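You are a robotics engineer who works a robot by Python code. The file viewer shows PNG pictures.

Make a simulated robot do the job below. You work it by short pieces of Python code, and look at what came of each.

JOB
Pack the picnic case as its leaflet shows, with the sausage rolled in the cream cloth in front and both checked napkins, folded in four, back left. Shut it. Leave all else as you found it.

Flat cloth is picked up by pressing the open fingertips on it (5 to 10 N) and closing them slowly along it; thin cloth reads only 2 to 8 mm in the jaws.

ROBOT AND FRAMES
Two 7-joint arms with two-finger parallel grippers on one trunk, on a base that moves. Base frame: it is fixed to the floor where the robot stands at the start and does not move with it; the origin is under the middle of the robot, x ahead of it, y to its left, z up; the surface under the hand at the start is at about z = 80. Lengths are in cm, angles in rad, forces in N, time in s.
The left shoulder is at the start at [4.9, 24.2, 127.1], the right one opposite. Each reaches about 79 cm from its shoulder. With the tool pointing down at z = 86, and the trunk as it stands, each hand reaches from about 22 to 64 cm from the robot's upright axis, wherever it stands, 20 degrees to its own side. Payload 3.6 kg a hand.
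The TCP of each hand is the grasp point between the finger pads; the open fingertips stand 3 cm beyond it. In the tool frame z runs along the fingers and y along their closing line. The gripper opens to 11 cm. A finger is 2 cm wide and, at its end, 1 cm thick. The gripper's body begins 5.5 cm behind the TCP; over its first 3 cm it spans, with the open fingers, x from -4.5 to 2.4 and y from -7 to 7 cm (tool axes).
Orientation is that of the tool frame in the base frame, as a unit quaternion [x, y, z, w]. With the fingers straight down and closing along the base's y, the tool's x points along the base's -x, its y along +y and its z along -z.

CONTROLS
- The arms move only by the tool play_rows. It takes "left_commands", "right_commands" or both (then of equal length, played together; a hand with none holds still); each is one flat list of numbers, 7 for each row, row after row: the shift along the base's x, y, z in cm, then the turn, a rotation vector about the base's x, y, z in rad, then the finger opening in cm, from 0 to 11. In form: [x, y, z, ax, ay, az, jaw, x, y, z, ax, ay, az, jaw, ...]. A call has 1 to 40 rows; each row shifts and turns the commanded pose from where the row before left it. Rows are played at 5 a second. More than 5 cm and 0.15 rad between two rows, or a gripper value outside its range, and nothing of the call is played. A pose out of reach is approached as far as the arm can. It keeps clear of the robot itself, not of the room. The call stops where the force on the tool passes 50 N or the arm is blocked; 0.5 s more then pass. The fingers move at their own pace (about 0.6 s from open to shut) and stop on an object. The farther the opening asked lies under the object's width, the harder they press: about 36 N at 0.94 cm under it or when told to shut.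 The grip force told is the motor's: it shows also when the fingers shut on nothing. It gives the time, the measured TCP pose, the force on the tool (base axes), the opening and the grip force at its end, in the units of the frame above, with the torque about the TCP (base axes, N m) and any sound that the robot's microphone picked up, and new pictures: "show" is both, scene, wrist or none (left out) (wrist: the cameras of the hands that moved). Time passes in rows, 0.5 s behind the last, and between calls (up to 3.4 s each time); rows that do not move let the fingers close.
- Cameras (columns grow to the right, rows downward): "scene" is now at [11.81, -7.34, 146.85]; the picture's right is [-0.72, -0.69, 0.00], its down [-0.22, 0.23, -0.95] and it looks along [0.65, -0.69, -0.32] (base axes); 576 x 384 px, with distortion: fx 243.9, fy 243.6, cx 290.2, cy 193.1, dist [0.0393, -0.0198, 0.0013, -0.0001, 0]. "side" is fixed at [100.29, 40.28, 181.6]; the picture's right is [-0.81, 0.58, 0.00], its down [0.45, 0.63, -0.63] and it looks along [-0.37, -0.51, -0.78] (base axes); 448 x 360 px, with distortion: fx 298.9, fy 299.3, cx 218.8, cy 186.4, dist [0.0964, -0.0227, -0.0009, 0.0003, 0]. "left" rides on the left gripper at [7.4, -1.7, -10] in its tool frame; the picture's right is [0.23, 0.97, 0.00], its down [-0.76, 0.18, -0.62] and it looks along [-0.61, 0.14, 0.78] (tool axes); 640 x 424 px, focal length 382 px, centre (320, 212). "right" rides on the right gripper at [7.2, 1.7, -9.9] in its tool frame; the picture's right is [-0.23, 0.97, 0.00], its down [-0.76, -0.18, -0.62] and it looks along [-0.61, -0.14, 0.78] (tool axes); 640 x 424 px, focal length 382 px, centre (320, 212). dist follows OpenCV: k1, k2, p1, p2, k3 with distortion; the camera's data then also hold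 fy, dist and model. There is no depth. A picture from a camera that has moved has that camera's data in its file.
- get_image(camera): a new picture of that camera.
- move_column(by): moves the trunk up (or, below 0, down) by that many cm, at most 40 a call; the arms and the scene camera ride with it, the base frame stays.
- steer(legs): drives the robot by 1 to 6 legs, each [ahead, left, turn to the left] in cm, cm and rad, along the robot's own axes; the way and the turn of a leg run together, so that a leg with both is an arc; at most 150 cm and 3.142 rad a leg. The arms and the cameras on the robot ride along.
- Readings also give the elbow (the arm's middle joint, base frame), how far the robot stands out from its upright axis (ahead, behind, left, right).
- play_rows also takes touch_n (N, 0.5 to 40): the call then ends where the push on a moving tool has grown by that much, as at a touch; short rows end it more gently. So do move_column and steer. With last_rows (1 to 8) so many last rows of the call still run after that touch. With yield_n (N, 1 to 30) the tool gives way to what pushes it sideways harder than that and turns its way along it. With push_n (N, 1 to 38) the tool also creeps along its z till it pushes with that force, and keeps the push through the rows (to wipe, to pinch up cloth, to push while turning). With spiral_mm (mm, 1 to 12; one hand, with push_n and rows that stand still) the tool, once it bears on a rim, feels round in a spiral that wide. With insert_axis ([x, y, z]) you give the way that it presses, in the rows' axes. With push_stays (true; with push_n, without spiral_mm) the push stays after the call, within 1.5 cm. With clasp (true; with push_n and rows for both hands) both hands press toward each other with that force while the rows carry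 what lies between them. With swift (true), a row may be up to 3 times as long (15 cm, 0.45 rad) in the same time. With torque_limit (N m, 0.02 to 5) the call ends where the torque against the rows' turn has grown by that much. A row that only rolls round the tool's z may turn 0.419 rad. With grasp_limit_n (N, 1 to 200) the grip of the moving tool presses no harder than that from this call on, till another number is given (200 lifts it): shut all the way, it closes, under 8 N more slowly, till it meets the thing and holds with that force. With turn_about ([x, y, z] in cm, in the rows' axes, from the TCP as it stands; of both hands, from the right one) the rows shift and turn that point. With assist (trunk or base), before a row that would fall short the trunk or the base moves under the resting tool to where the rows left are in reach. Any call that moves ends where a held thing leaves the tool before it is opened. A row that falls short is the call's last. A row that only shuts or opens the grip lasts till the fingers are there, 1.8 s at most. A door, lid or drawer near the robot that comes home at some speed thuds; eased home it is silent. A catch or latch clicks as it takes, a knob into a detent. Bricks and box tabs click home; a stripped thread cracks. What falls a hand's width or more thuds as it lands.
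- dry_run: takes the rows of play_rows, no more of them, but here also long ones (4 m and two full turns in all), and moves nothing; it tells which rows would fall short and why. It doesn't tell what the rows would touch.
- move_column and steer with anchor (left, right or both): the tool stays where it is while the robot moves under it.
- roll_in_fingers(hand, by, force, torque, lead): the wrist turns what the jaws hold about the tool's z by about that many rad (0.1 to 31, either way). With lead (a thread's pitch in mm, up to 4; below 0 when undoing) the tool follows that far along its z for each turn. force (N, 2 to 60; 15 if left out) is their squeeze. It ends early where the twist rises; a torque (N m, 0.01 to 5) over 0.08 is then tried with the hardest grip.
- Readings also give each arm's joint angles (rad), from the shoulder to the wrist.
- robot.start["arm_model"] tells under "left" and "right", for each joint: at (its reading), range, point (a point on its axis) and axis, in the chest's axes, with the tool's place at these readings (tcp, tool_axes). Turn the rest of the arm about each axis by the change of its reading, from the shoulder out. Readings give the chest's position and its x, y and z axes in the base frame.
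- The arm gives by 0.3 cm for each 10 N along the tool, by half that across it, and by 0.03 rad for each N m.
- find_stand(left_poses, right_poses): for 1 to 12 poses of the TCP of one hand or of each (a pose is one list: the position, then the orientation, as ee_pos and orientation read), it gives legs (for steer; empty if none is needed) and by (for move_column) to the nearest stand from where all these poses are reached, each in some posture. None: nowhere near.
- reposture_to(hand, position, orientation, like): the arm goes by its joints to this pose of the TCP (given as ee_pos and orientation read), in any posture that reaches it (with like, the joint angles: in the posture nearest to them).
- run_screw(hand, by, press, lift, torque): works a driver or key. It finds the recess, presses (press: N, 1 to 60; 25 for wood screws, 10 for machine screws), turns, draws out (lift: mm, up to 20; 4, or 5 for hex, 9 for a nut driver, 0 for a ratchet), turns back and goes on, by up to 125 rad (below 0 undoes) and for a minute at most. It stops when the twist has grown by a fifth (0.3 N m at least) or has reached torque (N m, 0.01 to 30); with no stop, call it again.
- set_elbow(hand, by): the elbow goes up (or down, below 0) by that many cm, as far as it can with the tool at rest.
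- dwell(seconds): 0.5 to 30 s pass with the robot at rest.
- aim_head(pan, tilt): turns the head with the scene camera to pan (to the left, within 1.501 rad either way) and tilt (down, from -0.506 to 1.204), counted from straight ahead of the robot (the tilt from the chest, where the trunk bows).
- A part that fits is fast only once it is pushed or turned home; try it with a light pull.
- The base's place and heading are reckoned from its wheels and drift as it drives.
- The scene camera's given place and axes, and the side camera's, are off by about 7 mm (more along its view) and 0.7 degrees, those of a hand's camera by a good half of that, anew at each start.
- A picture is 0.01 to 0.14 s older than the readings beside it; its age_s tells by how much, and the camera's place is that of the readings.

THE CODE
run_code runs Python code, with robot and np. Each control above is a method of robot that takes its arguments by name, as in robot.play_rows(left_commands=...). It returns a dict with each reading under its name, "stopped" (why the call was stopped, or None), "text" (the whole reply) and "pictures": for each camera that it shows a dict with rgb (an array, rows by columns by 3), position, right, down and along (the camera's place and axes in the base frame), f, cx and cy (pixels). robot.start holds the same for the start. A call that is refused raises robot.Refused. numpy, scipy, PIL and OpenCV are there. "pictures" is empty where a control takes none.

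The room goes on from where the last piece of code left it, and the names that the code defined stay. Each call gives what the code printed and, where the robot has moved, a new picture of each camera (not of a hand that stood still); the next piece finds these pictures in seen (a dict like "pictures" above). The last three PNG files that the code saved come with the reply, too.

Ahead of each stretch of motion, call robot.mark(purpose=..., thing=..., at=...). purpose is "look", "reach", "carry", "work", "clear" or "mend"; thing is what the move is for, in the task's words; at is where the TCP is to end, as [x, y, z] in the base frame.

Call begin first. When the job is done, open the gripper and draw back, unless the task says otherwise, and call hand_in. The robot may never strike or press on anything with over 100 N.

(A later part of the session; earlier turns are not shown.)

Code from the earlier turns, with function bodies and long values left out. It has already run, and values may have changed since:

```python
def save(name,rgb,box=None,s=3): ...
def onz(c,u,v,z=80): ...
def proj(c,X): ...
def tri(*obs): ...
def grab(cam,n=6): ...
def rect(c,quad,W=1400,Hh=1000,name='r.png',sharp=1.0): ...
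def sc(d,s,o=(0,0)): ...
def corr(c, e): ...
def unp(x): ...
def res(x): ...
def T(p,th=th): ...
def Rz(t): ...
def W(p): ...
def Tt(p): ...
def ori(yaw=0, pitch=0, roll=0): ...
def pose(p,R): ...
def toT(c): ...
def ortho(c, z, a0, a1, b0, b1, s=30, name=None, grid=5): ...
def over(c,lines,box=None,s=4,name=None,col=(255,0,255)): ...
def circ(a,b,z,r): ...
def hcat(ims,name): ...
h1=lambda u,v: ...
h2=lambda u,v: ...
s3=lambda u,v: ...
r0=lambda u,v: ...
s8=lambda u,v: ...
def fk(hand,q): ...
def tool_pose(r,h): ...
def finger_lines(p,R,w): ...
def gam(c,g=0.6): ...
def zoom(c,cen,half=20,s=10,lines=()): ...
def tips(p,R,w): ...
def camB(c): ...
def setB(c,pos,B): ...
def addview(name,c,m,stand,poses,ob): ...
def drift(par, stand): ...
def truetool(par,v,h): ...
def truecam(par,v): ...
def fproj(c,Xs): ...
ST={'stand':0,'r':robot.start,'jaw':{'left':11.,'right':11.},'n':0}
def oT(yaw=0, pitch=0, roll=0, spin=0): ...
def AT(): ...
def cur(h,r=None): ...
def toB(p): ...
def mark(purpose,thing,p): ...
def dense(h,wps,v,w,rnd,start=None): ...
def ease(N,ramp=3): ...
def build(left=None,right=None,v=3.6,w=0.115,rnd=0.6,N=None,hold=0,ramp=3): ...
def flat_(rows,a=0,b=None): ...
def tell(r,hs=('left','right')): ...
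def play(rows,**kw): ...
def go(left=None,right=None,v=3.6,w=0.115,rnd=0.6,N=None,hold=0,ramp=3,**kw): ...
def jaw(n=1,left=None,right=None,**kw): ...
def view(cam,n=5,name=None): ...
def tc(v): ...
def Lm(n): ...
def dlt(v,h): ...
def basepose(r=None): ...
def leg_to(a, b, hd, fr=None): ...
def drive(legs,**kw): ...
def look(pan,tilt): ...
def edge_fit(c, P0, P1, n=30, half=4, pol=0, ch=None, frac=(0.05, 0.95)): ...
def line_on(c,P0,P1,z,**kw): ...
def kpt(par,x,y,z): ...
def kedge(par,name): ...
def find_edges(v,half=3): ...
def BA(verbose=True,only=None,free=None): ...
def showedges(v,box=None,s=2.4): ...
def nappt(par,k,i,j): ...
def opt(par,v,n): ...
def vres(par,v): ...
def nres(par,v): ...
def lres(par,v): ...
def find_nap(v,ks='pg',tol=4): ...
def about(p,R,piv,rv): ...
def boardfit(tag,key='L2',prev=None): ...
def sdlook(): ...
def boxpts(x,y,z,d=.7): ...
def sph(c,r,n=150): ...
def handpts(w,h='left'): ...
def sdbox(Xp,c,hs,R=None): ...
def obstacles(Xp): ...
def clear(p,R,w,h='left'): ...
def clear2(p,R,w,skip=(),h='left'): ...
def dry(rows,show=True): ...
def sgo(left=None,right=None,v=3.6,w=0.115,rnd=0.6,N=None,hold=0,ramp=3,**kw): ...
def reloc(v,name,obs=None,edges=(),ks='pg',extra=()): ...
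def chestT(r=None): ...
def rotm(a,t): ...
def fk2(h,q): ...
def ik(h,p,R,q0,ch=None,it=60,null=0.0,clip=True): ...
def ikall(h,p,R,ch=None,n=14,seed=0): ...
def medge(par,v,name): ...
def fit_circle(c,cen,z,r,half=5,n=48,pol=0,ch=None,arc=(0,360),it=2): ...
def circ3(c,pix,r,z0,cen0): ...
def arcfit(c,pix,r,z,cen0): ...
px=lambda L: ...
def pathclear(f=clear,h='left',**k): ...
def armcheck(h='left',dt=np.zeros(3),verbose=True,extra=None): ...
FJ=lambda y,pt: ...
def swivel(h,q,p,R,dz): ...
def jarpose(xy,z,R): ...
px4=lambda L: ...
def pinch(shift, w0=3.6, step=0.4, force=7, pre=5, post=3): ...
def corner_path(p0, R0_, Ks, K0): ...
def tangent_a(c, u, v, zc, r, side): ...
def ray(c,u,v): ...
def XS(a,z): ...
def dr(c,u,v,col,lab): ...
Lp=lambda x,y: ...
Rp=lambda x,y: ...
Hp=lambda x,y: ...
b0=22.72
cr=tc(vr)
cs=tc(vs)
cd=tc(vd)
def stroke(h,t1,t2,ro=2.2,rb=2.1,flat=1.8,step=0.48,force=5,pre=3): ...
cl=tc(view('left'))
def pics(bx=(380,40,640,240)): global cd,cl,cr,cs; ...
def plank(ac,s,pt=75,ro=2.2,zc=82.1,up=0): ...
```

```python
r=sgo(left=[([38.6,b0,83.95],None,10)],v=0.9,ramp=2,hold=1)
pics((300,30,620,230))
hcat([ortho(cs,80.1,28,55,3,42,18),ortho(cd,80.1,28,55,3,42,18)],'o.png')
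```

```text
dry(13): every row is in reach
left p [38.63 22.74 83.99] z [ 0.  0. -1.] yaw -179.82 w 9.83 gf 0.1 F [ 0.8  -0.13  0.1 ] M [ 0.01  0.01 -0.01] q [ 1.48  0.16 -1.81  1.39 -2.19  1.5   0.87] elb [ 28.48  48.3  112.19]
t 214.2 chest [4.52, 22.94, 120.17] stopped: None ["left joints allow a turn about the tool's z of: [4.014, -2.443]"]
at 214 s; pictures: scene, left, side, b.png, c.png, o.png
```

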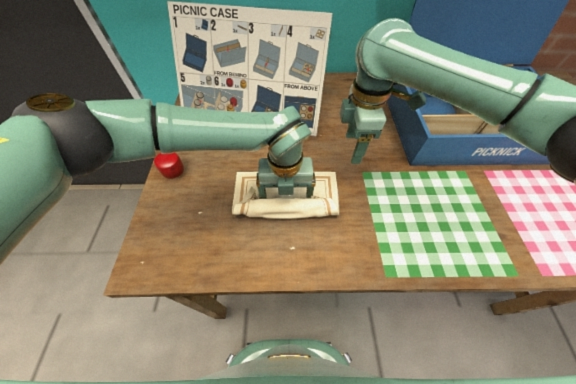

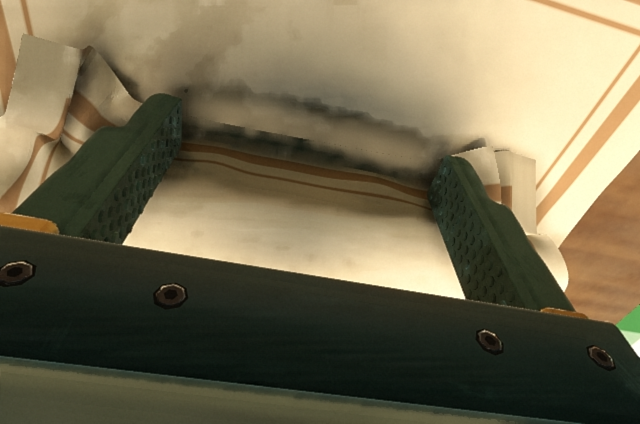

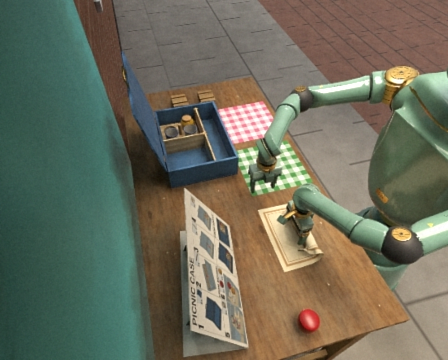

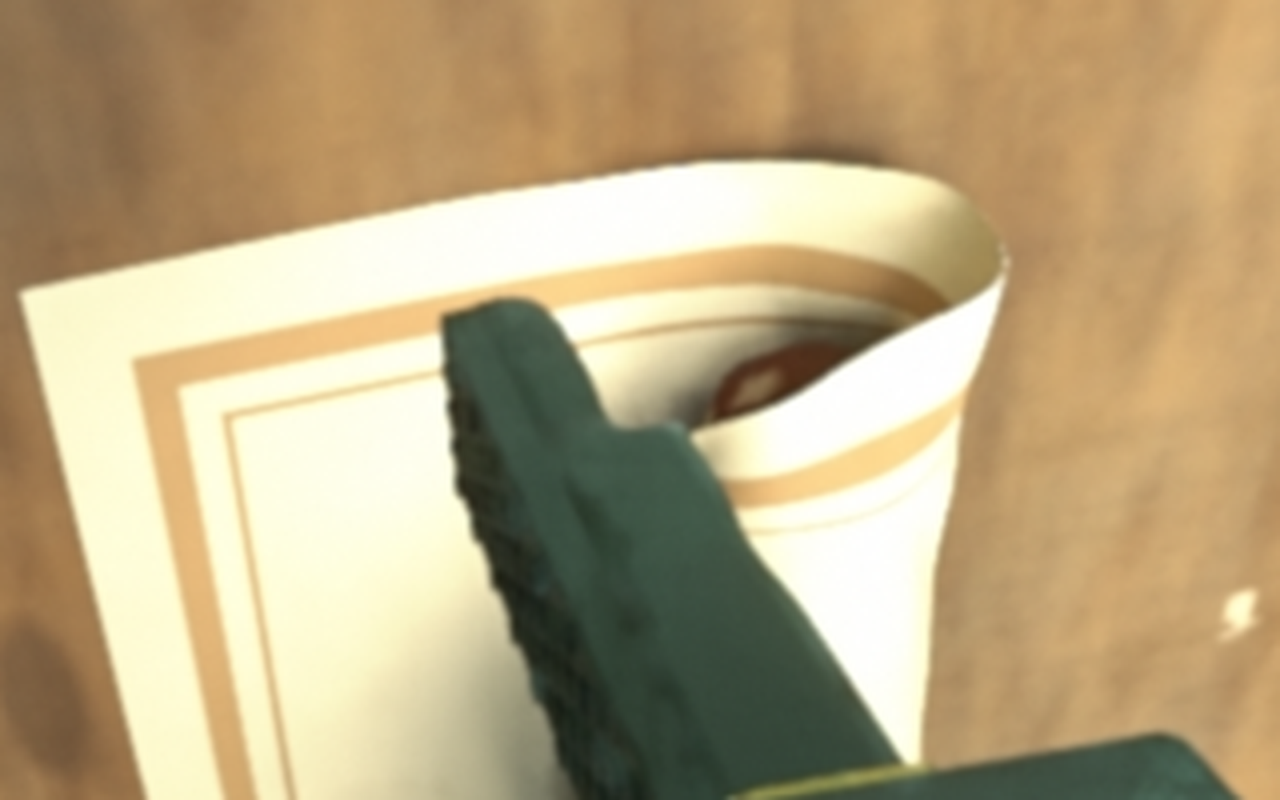

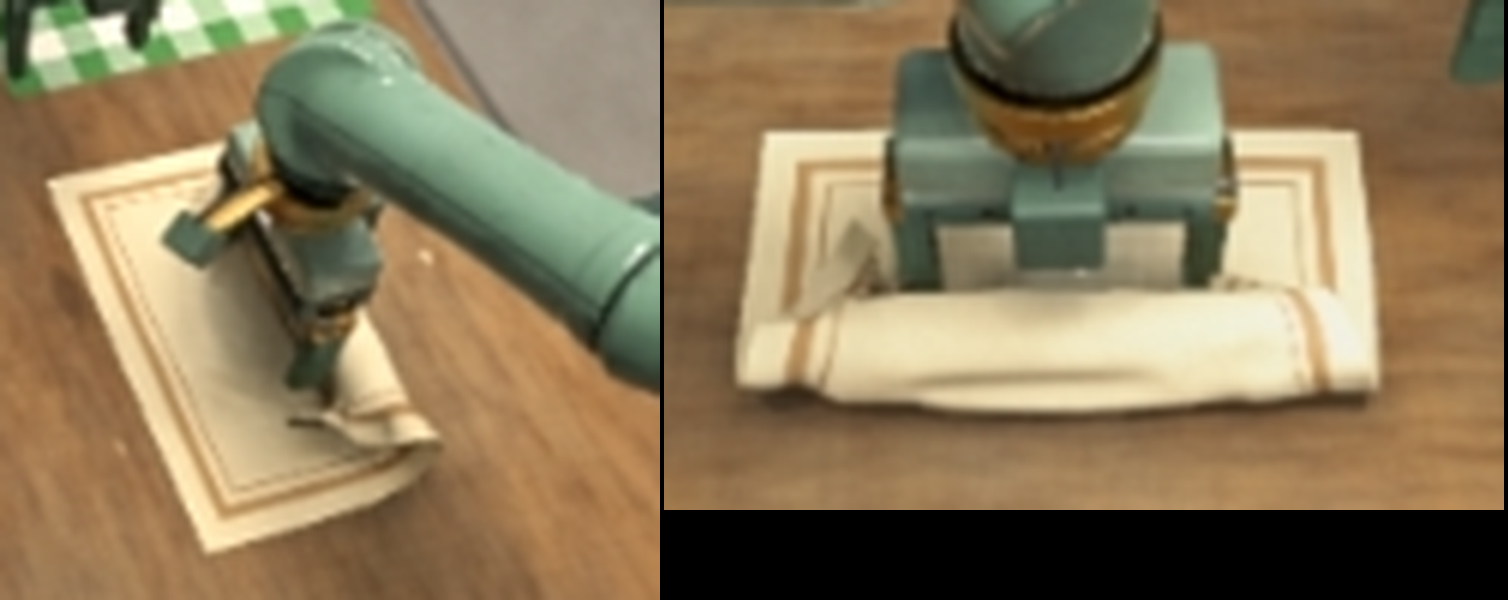

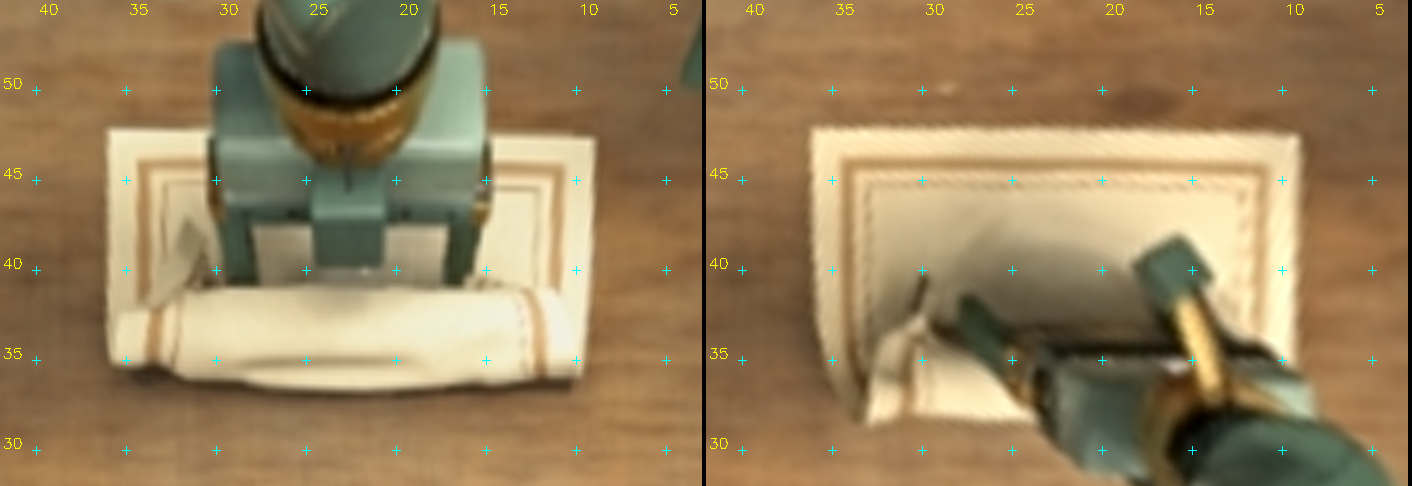

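```python
b0=22.9
r=go(left=[([39.6,22.75,84.4],None,10),([40,22.9,88.5],)],v=1.6,rnd=.4,ramp=1) if 0 else None
pl=plank(35.1,.9,75,zc=82.4,up=0.9)
L=[([39.7,22.75,84.5],oT(180,0),10),([40.2,23.2,89.5],oT(180,0)),([43,37,93.5],oT(135,0),9),([46,50,93.5],oT(50,0),8.5),([46.6,53.1,92],oT(0,0),8.5)]
Rr=[([45,7,93.8],oT(120,0),8),([42,10,93],FJ(-10,15),10),([37,17,90.5],FJ(0,52),10),(pl+[-.3,0,1.2],FJ(0,75)),(pl,)]
rows=build(left=L,right=Rr,v=2.6,w=0.135,rnd=.5,hold=1)
print(len(rows['left']),dry(rows))
PL,QL,_=ST['path']['left'];PR,QR,_=ST['path']['right']
for i in range(len(PL)):
    XL=np.vstack([QL[i].apply(x)+PL[i] for x in handpts(10,'left').values()]);XR=np.vstack([QR[i].apply(x)+PR[i] for x in handpts(10,'right').values()])
    from scipy.spatial import cKDTree
    print(i,PL[i].round(1),PR[i].round(1),'%.1f'%cKDTree(XL).query(XR)[0].min(),clear(PL[i],QL[i],10,'left'),clear(PR[i],QR[i],10,'right'))
```

```text
dry(29): every row is in reach
29 True
0 [38.6 22.7 84. ] [46.  7. 94.] 7.0 (1.0, 'fin', 'table') (11.0, 'fin', 'table')
1 [39.  22.8 84.4] [46.  7. 94.] 6.8 (1.5, 'fin', 'table') (11.0, 'fin', 'table')
2 [39.7 22.9 85.6] [45.9  7.  94. ] 6.2 (2.7, 'fin', 'table') (11.0, 'fin', 'table')
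3 [40.1 23.1 87.9] [45.7  7.  93.9] 5.9 (5.0, 'fin', 'table') (10.9, 'fin', 'table')
4 [40.4 24.3 89.7] [45.5  7.  93.9] 7.0 (6.7, 'fin', 'table') (10.9, 'fin', 'table')
5 [40.9 26.6 90.5] [45.3  7.  93.9] 8.8 (7.5, 'fin', 'table') (10.9, 'fin', 'table')
6 [41.4 28.9 91.2] [45.1  7.  93.8] 10.7 (8.2, 'fin', 'table') (10.8, 'fin', 'table')
7 [41.8 31.3 91.9] [44.8  7.2 93.7] 12.6 (8.9, 'fin', 'table') (10.7, 'fin', 'table')
8 [42.3 33.7 92.5] [44.5  7.5 93.7] 14.5 (9.6, 'fin', 'table') (10.5, 'fin', 'table')
9 [42.8 36.  93.2] [44.1  7.9 93.6] 15.4 (10.2, 'fin', 'table') (10.4, 'fin', 'table')
10 [43.2 37.7 93.5] [43.8  8.2 93.5] 15.7 (10.5, 'fin', 'table') (10.3, 'fin', 'table')
11 [43.4 38.9 93.5] [43.5  8.5 93.4] 15.8 (10.5, 'fin', 'table') (10.1, 'fin', 'table')
12 [43.7 40.1 93.5] [43.1  8.9 93.3] 15.9 (10.5, 'fin', 'table') (10.0, 'fin', 'table')
13 [44.  41.3 93.5] [42.8  9.2 93.2] 16.3 (10.5, 'fin', 'table') (10.0, 'fin', 'table')
14 [44.3 42.5 93.5] [42.5  9.5 93.1] 16.8 (10.5, 'fin', 'table') (9.9, 'fin', 'table')
15 [44.5 43.7 93.5] [42.1  9.9 93. ] 17.1 (10.5, 'fin', 'table') (9.8, 'fin', 'table')
16 [44.8 44.8 93.5] [41.6 10.6 92.8] 17.4 (10.5, 'fin', 'table') (9.6, 'fin', 'table')
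17 [45.1 46.  93.5] [40.8 11.6 92.4] 17.8 (10.5, 'fin', 'table') (9.2, 'fin', 'table')
18 [45.4 47.2 93.5] [40.1 12.7 92.1] 18.3 (10.5, 'fin', 'table') (8.9, 'fin', 'table')
19 [45.6 48.4 93.5] [39.4 13.7 91.7] 19.0 (10.5, 'fin', 'table') (8.6, 'fin', 'table')
20 [45.9 49.5 93.5] [38.6 14.8 91.3] 19.9 (10.5, 'fin', 'table') (8.3, 'fin', 'table')
21 [46.1 50.3 93.3] [37.9 15.8 90.9] 20.6 (10.4, 'fin', 'table') (8.1, 'fin', 'table')
22 [46.2 50.8 93.1] [37.1 16.9 90.5] 21.0 (10.1, 'fin', 'table') (7.9, 'fin', 'table')
23 [46.2 51.3 92.9] [36.3 18.3 90. ] 21.4 (9.9, 'fin', 'table') (7.5, 'fin', 'table')
24 [46.3 51.8 92.7] [35.4 19.7 89.4] 21.8 (9.7, 'fin', 'table') (7.2, 'fin', 'table')
25 [46.4 52.2 92.4] [34.6 21.2 88.8] 20.9 (9.4, 'fin', 'table') (6.7, 'body', 'table')
26 [46.5 52.7 92.2] [34.  22.3 88.1] 20.2 (9.2, 'fin', 'table') (5.4, 'body', 'table')
27 [46.6 53.  92.1] [33.9 22.8 87.3] 20.1 (9.1, 'fin', 'table') (4.5, 'body', 'table')
28 [46.6 53.1 92. ] [33.9 22.9 86.9] 20.0 (9.0, 'fin', 'table') (4.0, 'body', 'table')
at 214 s; pictures: scene, side
```

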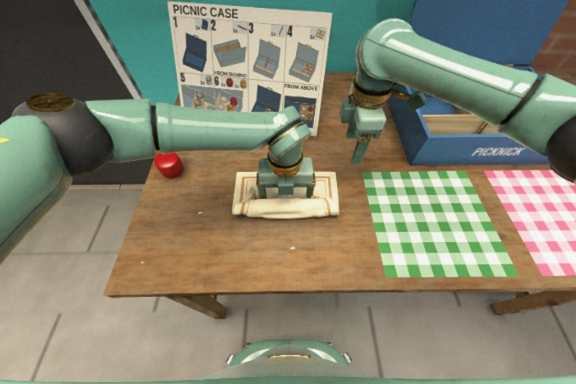

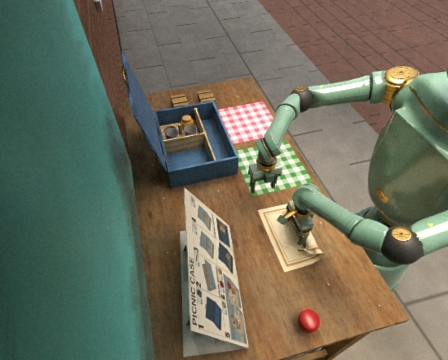

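```python
mark('reach','sausage in the cream cloth',pl)
r=play(rows)
pics((0,0,320,200));over(cr,[],s=2,name='b.png')
```

```text
left p [46.56 53.13 91.97] z [ 0.  0. -1.] yaw -0.29 w 8.6 gf 0.2 F [ 0.09  0.04 -0.1 ] M [0.   0.02 0.  ] q [ 1.84  0.76 -2.1   1.4  -1.78  1.38 -2.94] elb [ 22.81  65.83 121.82]
right p [33.84 22.98 86.96] z [ 0.97  0.   -0.26] yaw -179.95 w 10.01 gf 0.2 F [-2.27  1.49  1.  ] M [-0.07  0.05 -0.18] q [ 0.96  0.18 -1.84  1.82  0.22 -2.15 -0.62] elb [19.47 -5.14 98.21]
t 220.1 chest [4.51, 22.97, 120.17] stopped: None ["left joints allow a turn about the tool's z of: [0.0, -6.109]", "right joints allow a turn about the tool's z of: [4.712, -3.316]"]
at 220 s; pictures: scene, right, left, side, c.png, b.png
```

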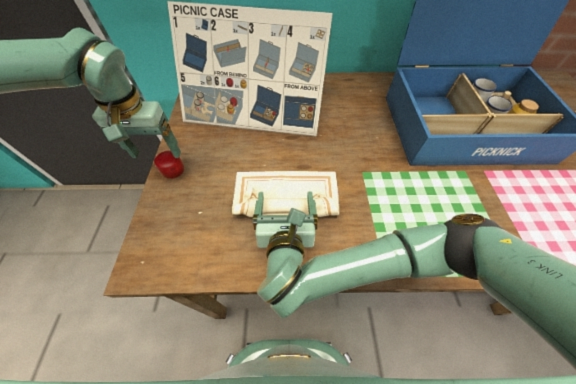

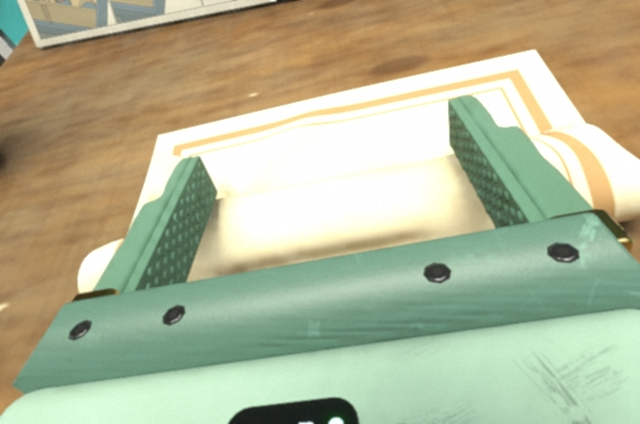

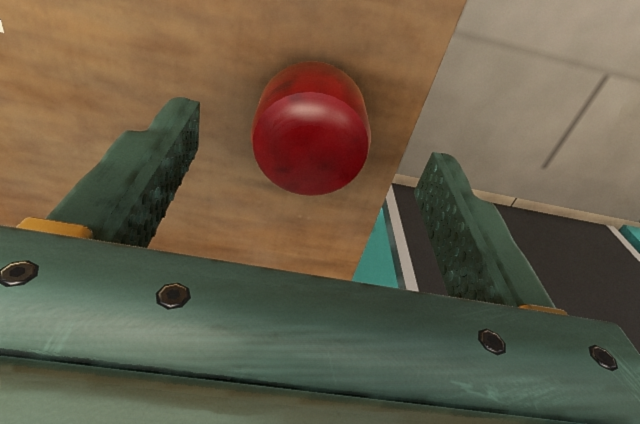

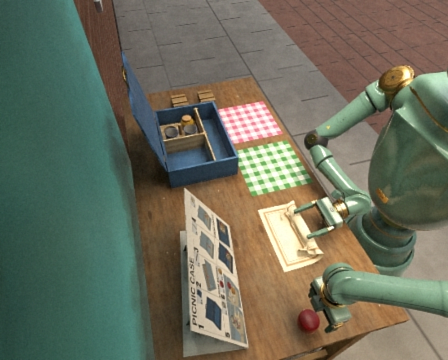

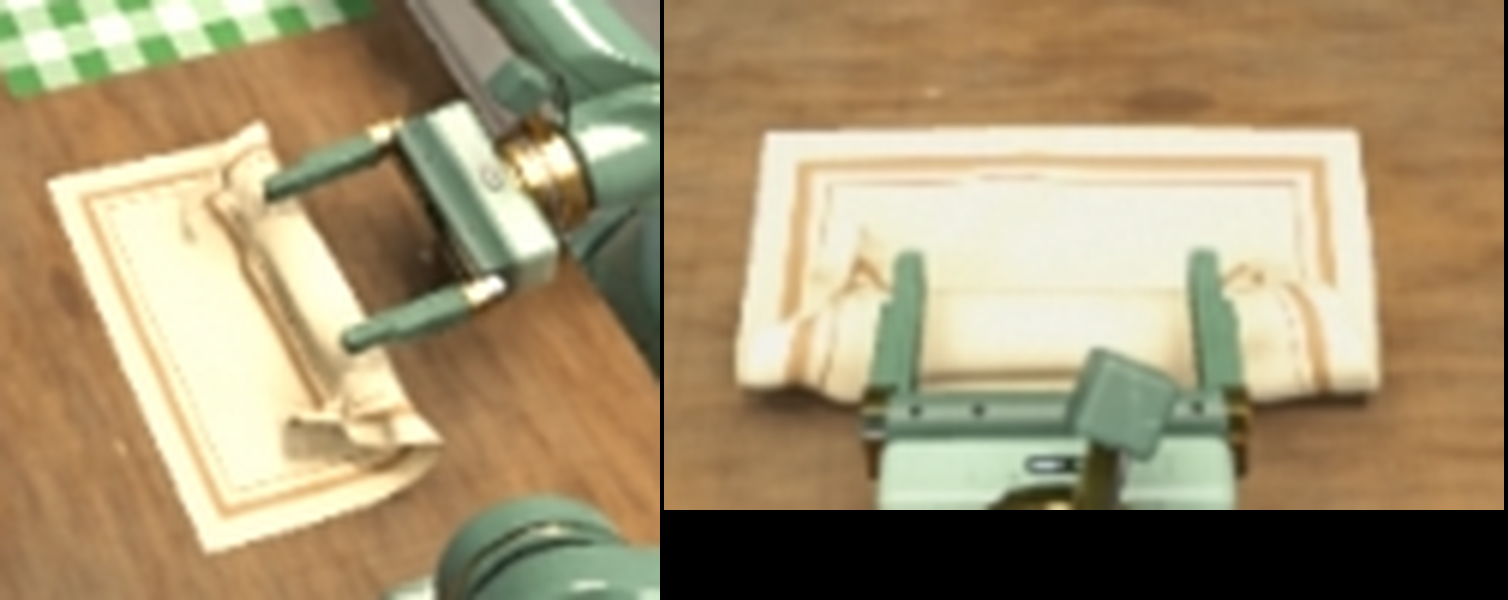

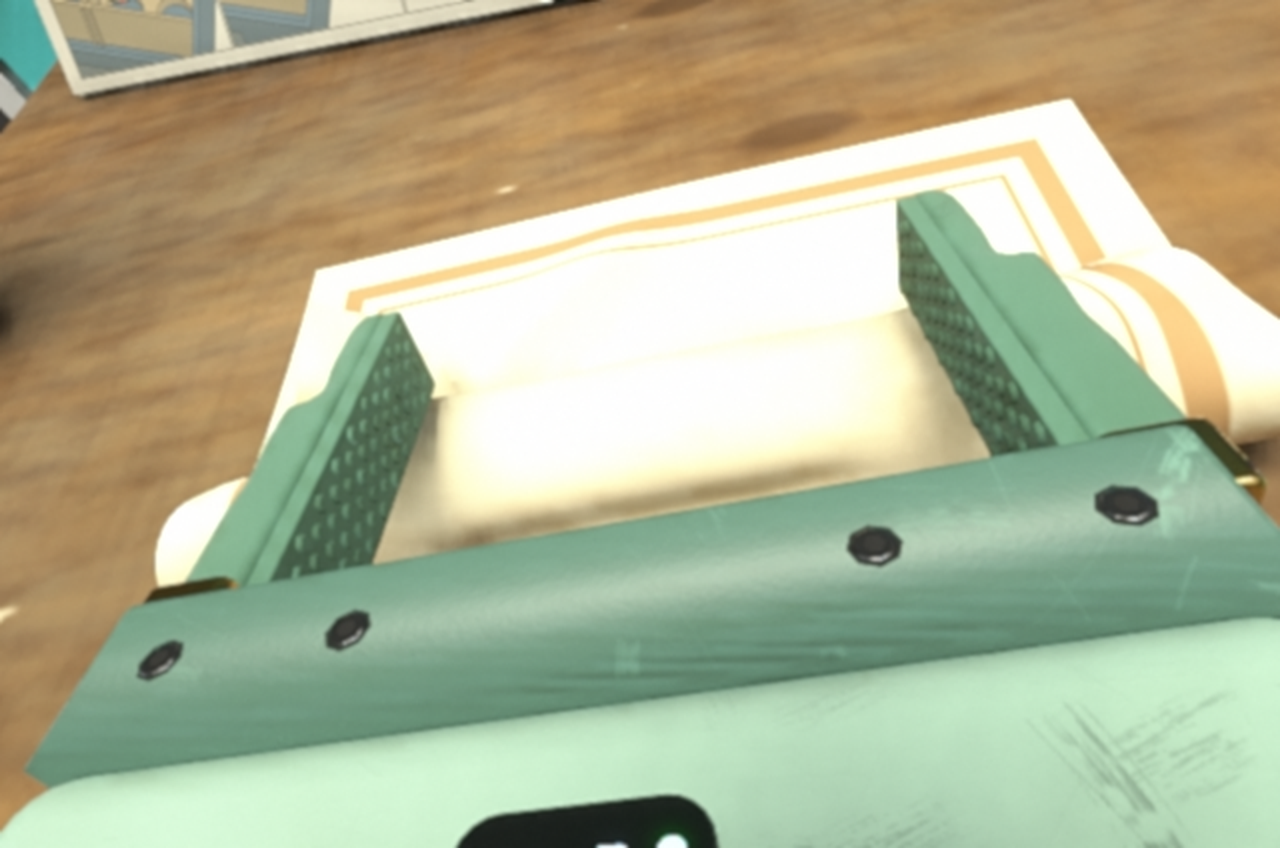

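```python
print('ac',tangent_a(cr,330,178,82.3,2.2,-1),tangent_a(cr,420,160,82.3,2.2,-1),tangent_a(cr,240,194,82.3,2.2,-1))
print('far corners',onz(cr,158.5,135,80.3),onz(cr,536,50,80.3))
mark('work','sausage in the cream cloth',plank(40.3,6.0,75,zc=82.4))
try:
    r=play({'right':np.array([[0,0,0,0,0,0,10.]]*3)},push_n=6,insert_axis=[0,0,-1])
except robot.Refused as e: print('refused',e)
```

```text
ac 35.84369513538722 35.845156988189686 35.97287011033949
far corners [48.48 36.8  80.3 ] [48.14  9.27 80.3 ]
right p [33.88 22.96 86.66] z [ 0.97  0.   -0.26] yaw -179.79 w 10.01 gf 0.1 F [-2.37  1.46  0.9 ] M [-0.06  0.03 -0.17] q [ 0.96  0.18 -1.85  1.81  0.22 -2.15 -0.62] elb [19.44 -5.02 98.12]
t 221.2 chest [4.52, 22.97, 120.17] stopped: None ['left_mean force: [0.17, 0.03, 0.0]', 'right_mean force: [-1.54, 2.15, 0.85]', "right joints allow a turn about the tool's z of: [4.712, -3.316]"]
at 221 s; pictures: scene, right, side
```

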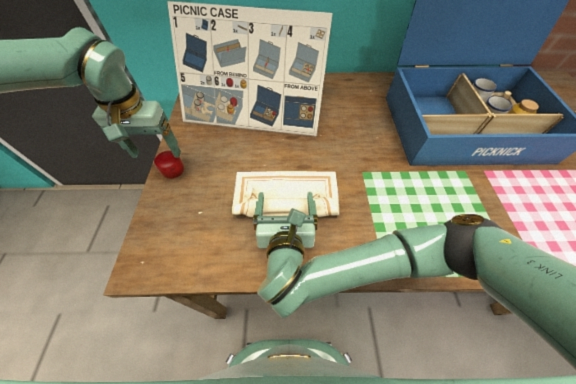

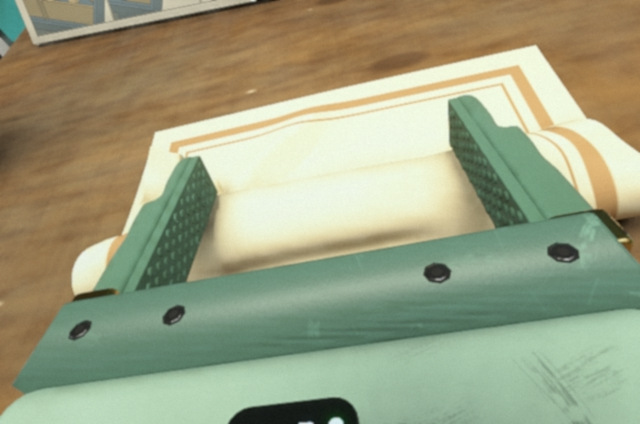

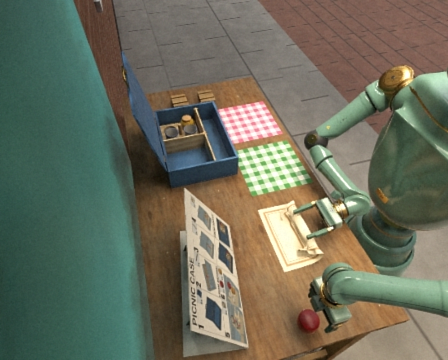

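```python
def pstroke(s,pre,pt=75,step=.5,force=6):
    A,t=AT();p=np.radians(pt);D=np.array([s*(1+np.sin(p)),0,-s*np.cos(p)]);n=int(np.ceil(D[0]/step))+1;e=np.diff(np.r_[0,ease(n,2)])
    rows=[np.r_[A.T@np.array(x,float),0,0,0,10] for x in pre]+[np.r_[A.T@(D*k),0,0,0,10] for k in e]
    return play({'right':np.array(rows)},push_n=force,insert_axis=[0,0,-1])
r=pstroke(4.6,[[.2,0,-.2],[.15,0,-.15]]+[[0,0,0]]*4)
def pics2():
    global cl,cr,cs,cd
    cr=tc(view('right'));cs=tc(view('scene'));cd=tc(view('side'))
    over(cr,[],box=(0,0,640,320),s=2,name='b.png')
    hcat([over(cd,[],box=(240,180,350,280),s=6),over(cs,[],box=(220,140,360,225),s=6)],'c.png')
pics2()
```

```text
right p [43.1  22.94 84.48] z [ 0.96  0.   -0.26] yaw -179.79 w 10.01 gf 0.0 F [-3.41  1.39  2.7 ] M [-0.01  0.16 -0.16] q [ 1.11  0.13 -1.89  1.51  0.19 -1.78 -0.65] elb [ 22.54  -3.32 101.52]
t 226.8 chest [4.5, 22.97, 120.18] stopped: None ["right joints allow a turn about the tool's z of: [4.712, -2.967]"]
at 227 s; pictures: scene, right, side, b.png, c.png
```

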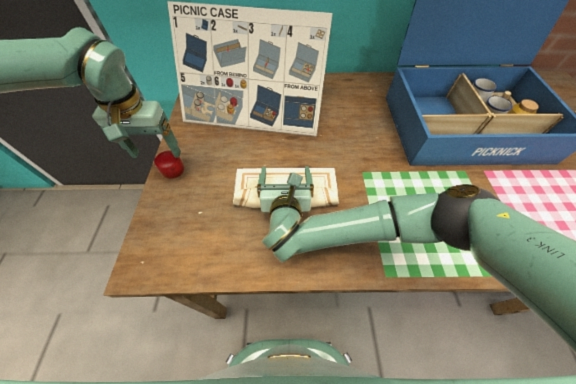

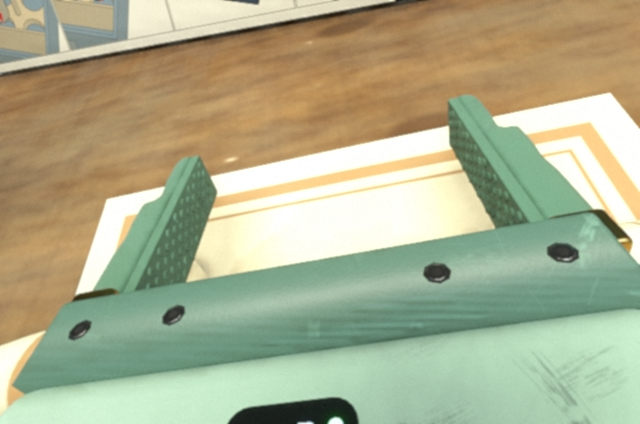

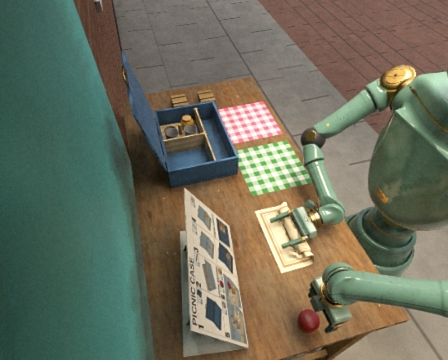

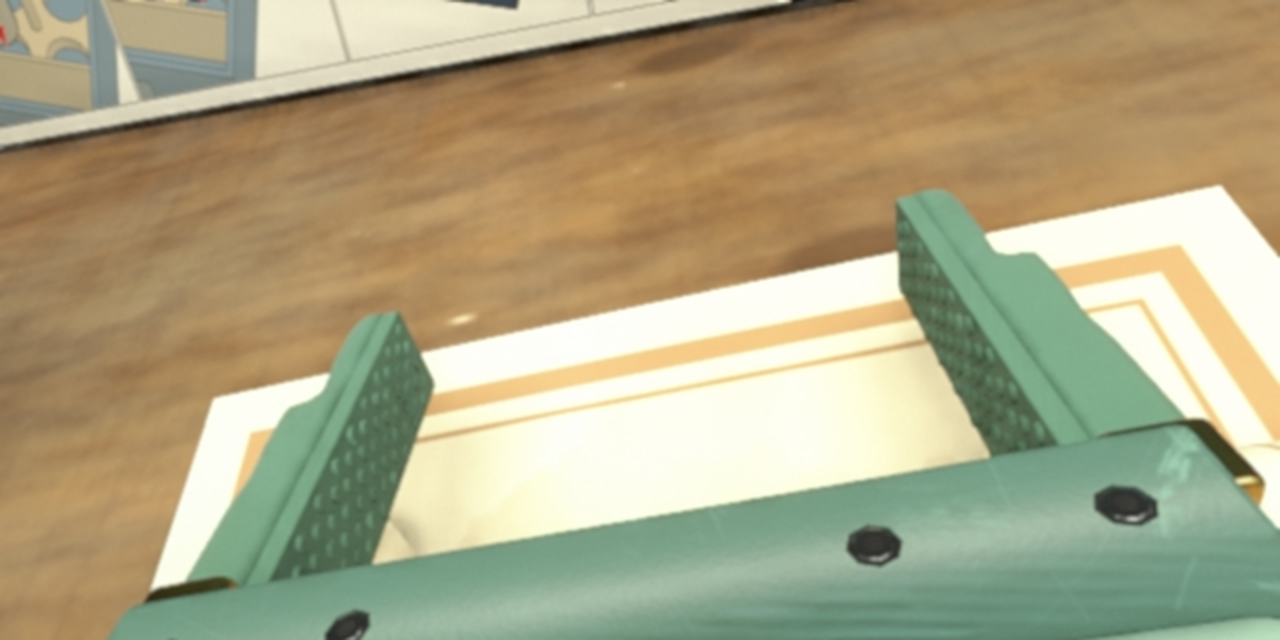

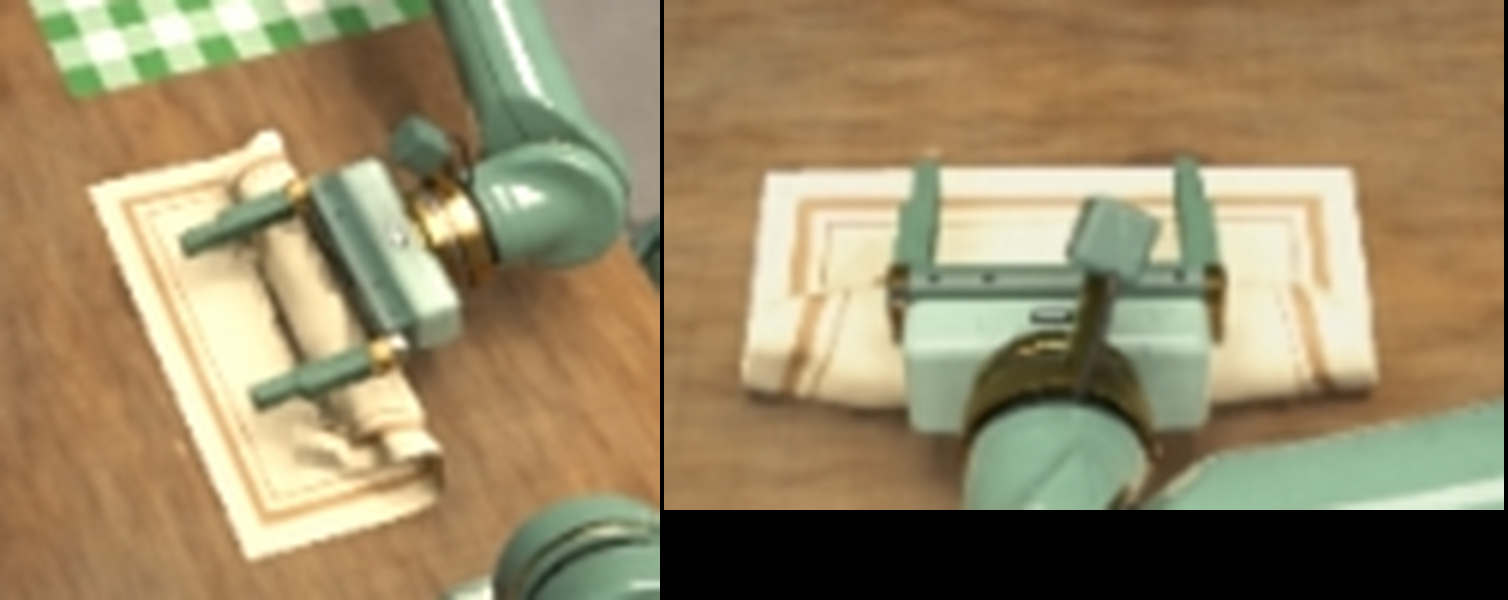

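```python
hcat([ortho(cs,80.1,28,55,3,42,18),ortho(cd,80.1,28,55,3,42,18)],'o.png')
print('far corners',onz(cr,107,199,80.65),onz(cr,610,93,80.65))
hcat([ortho(cs,82.1,28,55,3,42,18),ortho(cd,82.1,28,55,3,42,18)],'o2.png')
over(cd,[],box=(255,195,330,275),s=12,name='c.png')
```

```text
far corners [49.06 36.43 80.65] [49.13  9.63 80.65]
at 227 s; pictures: o.png, o2.png, c.png
```

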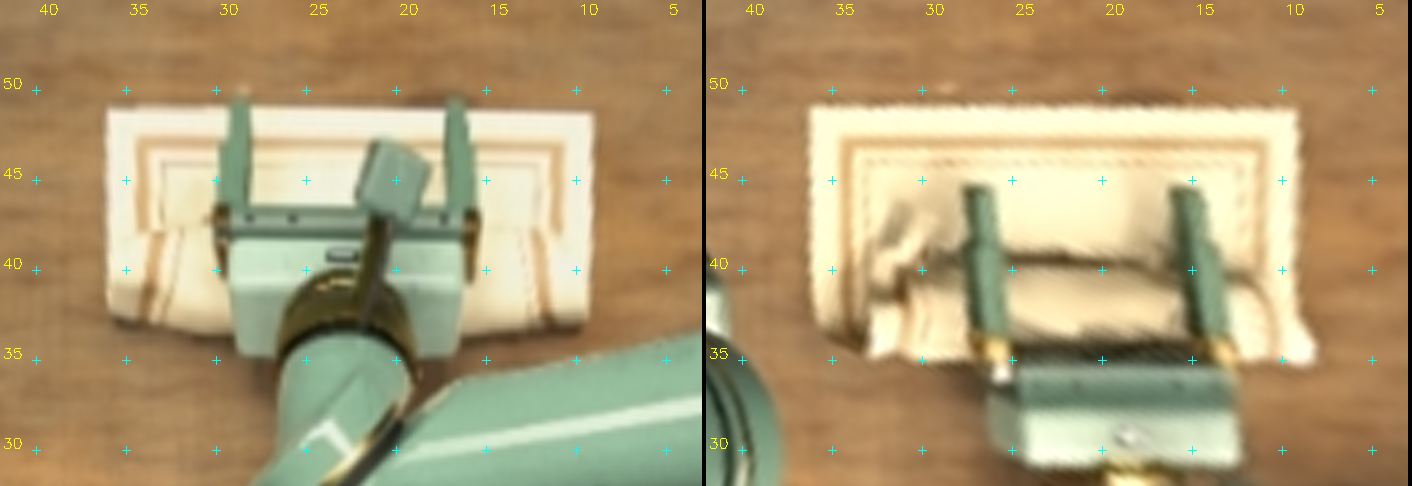

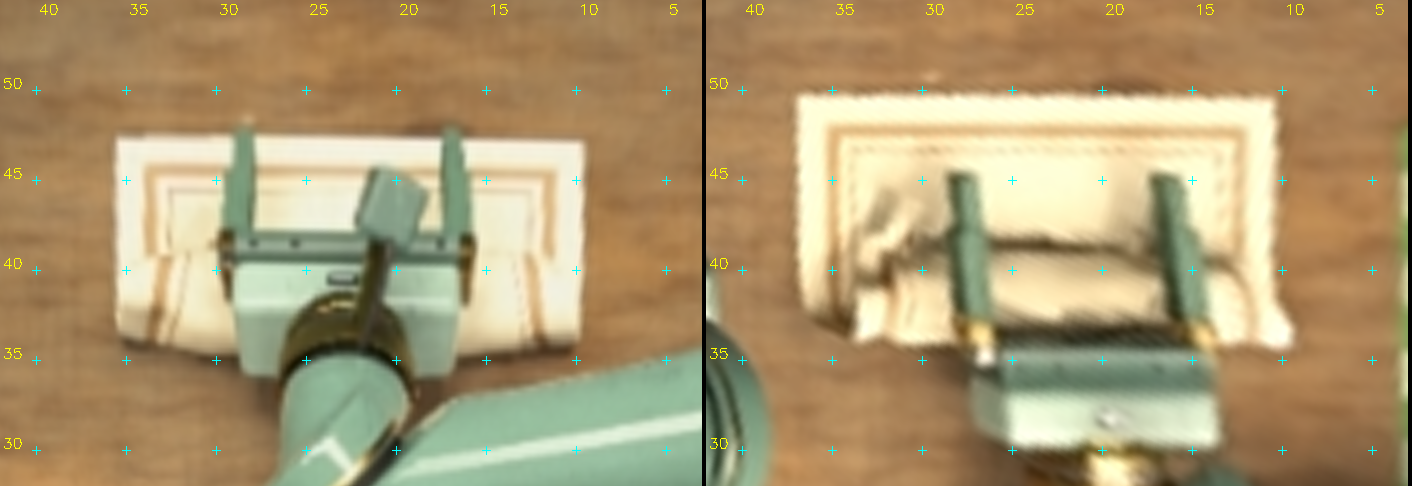

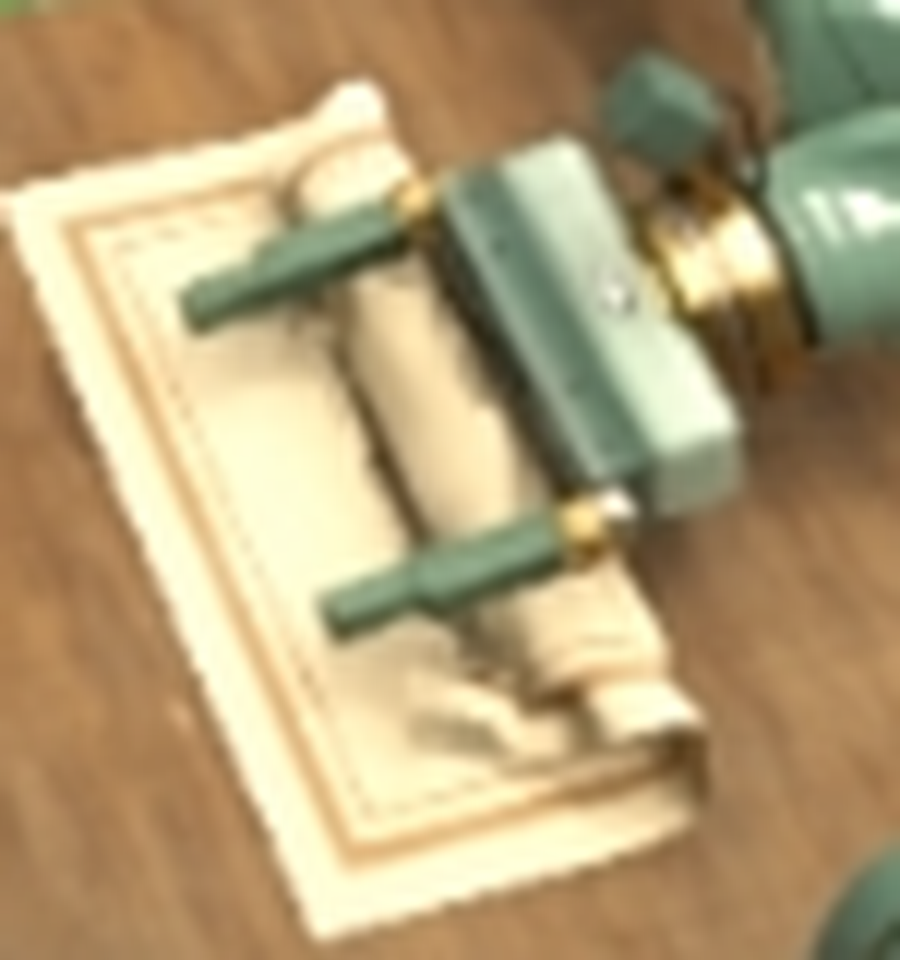

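```python
p,R=cur('right');pl=plank(39.15,0.0,75,zc=82.3,up=0.35)
mark('work','sausage in the cream cloth',pl)
r=sgo(right=[(p+[-.5,0,1.0],FJ(0,75),10),(pl+[.8,0,.6],),(pl,)],v=1.6,rnd=.4,ramp=2)
pics2()
hcat([ortho(cs,82.1,30,55,3,42,18),ortho(cd,82.1,30,55,3,42,18)],'o2.png')
```

```text
dry(6): every row is in reach
right p [37.19 22.86 86.45] z [ 0.97 -0.01 -0.25] yaw 179.64 w 10.01 gf 0.1 F [-2.33  1.36  0.9 ] M [-0.06  0.03 -0.18] q [ 1.    0.18 -1.83  1.73  0.19 -2.02 -0.66] elb [20.35 -4.88 99.09]
t 228.4 chest [4.52, 22.97, 120.17] stopped: None ["right joints allow a turn about the tool's z of: [4.712, -3.142]"]
at 228 s; pictures: scene, right, side, b.png, c.png, o2.png
```

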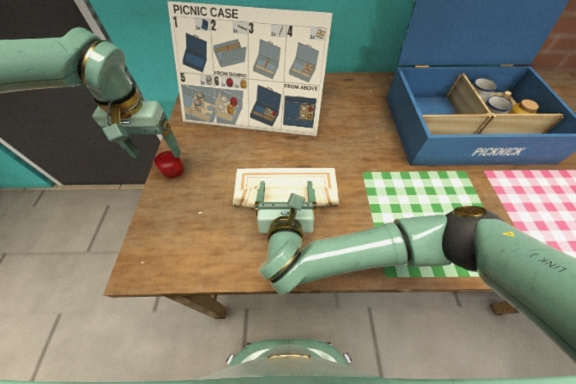

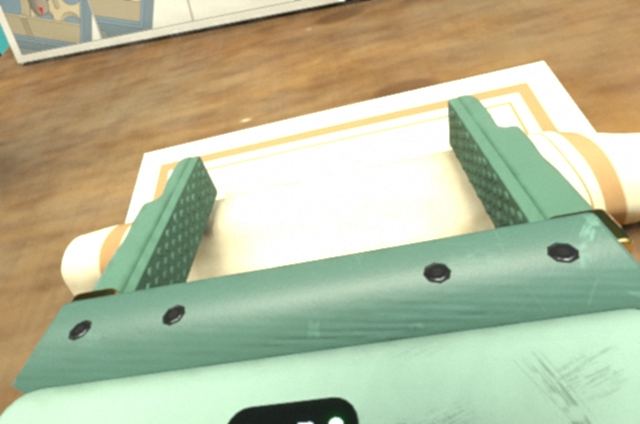

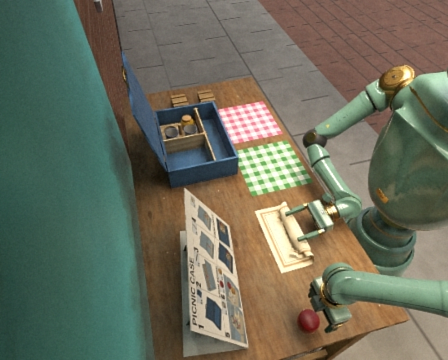

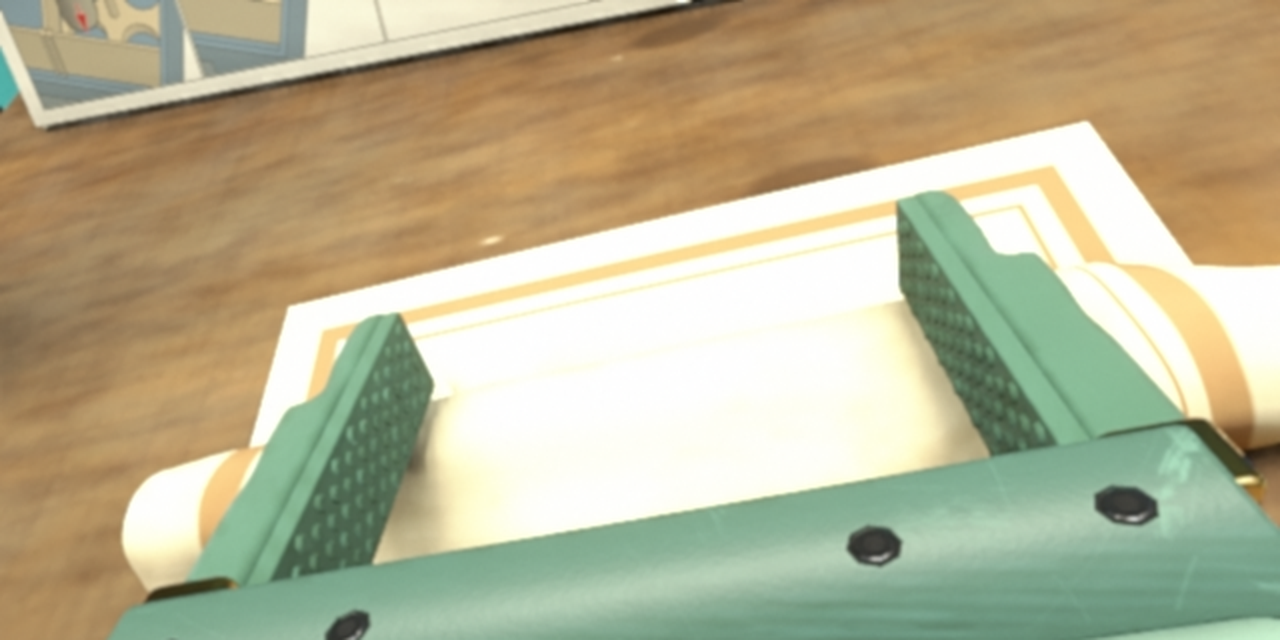

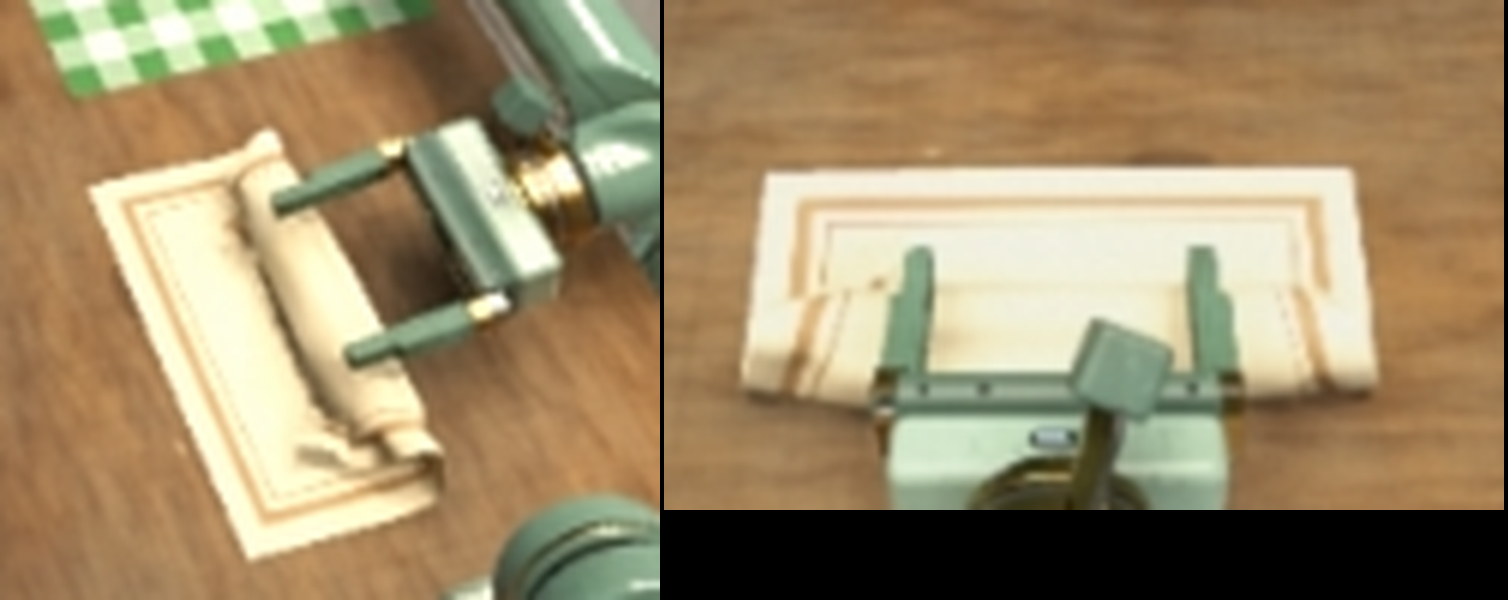

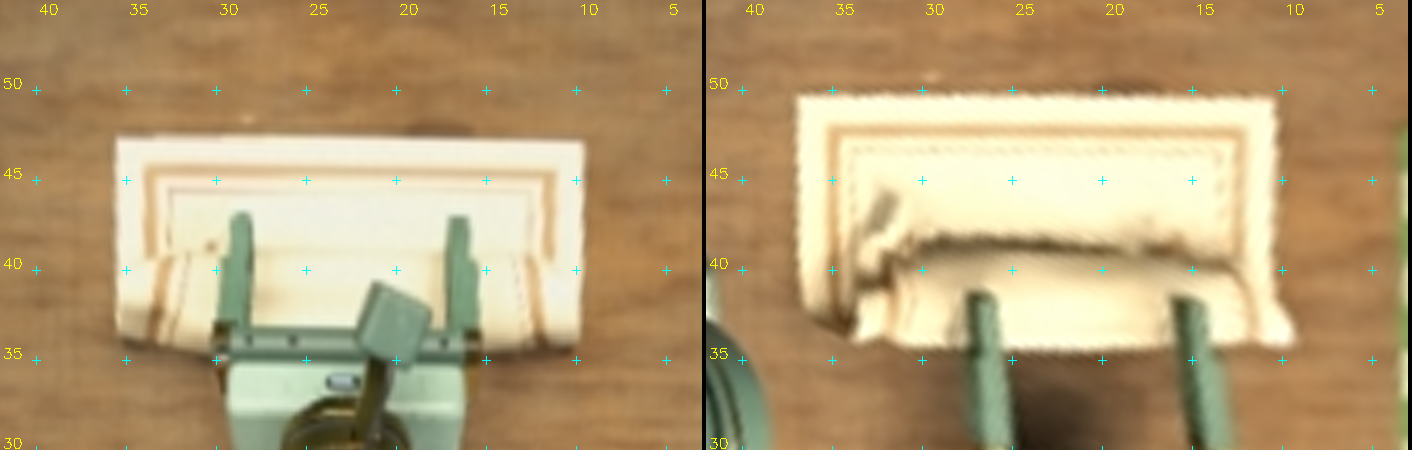

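```python
r=pstroke(5.4,[[0,0,-.2],[0,0,-.15]]+[[0,0,0]]*3)
pics2()
hcat([ortho(cs,82.1,30,55,3,42,18),ortho(cd,82.1,30,55,3,42,18)],'o2.png')
```

```text
right p [47.67 22.98 84.34] z [ 0.96 -0.   -0.26] yaw 179.88 w 10.01 gf 0.0 F [-4.24  0.75  6.3 ] M [-0.06  0.31 -0.14] q [ 1.14  0.09 -1.87  1.34  0.15 -1.6  -0.71] elb [ 23.27  -2.08 102.48]
t 234.4 chest [4.47, 22.98, 120.18] stopped: None ["right joints allow a turn about the tool's z of: [4.538, -2.793]"]
at 234 s; pictures: scene, right, side, b.png, c.png, o2.png
```

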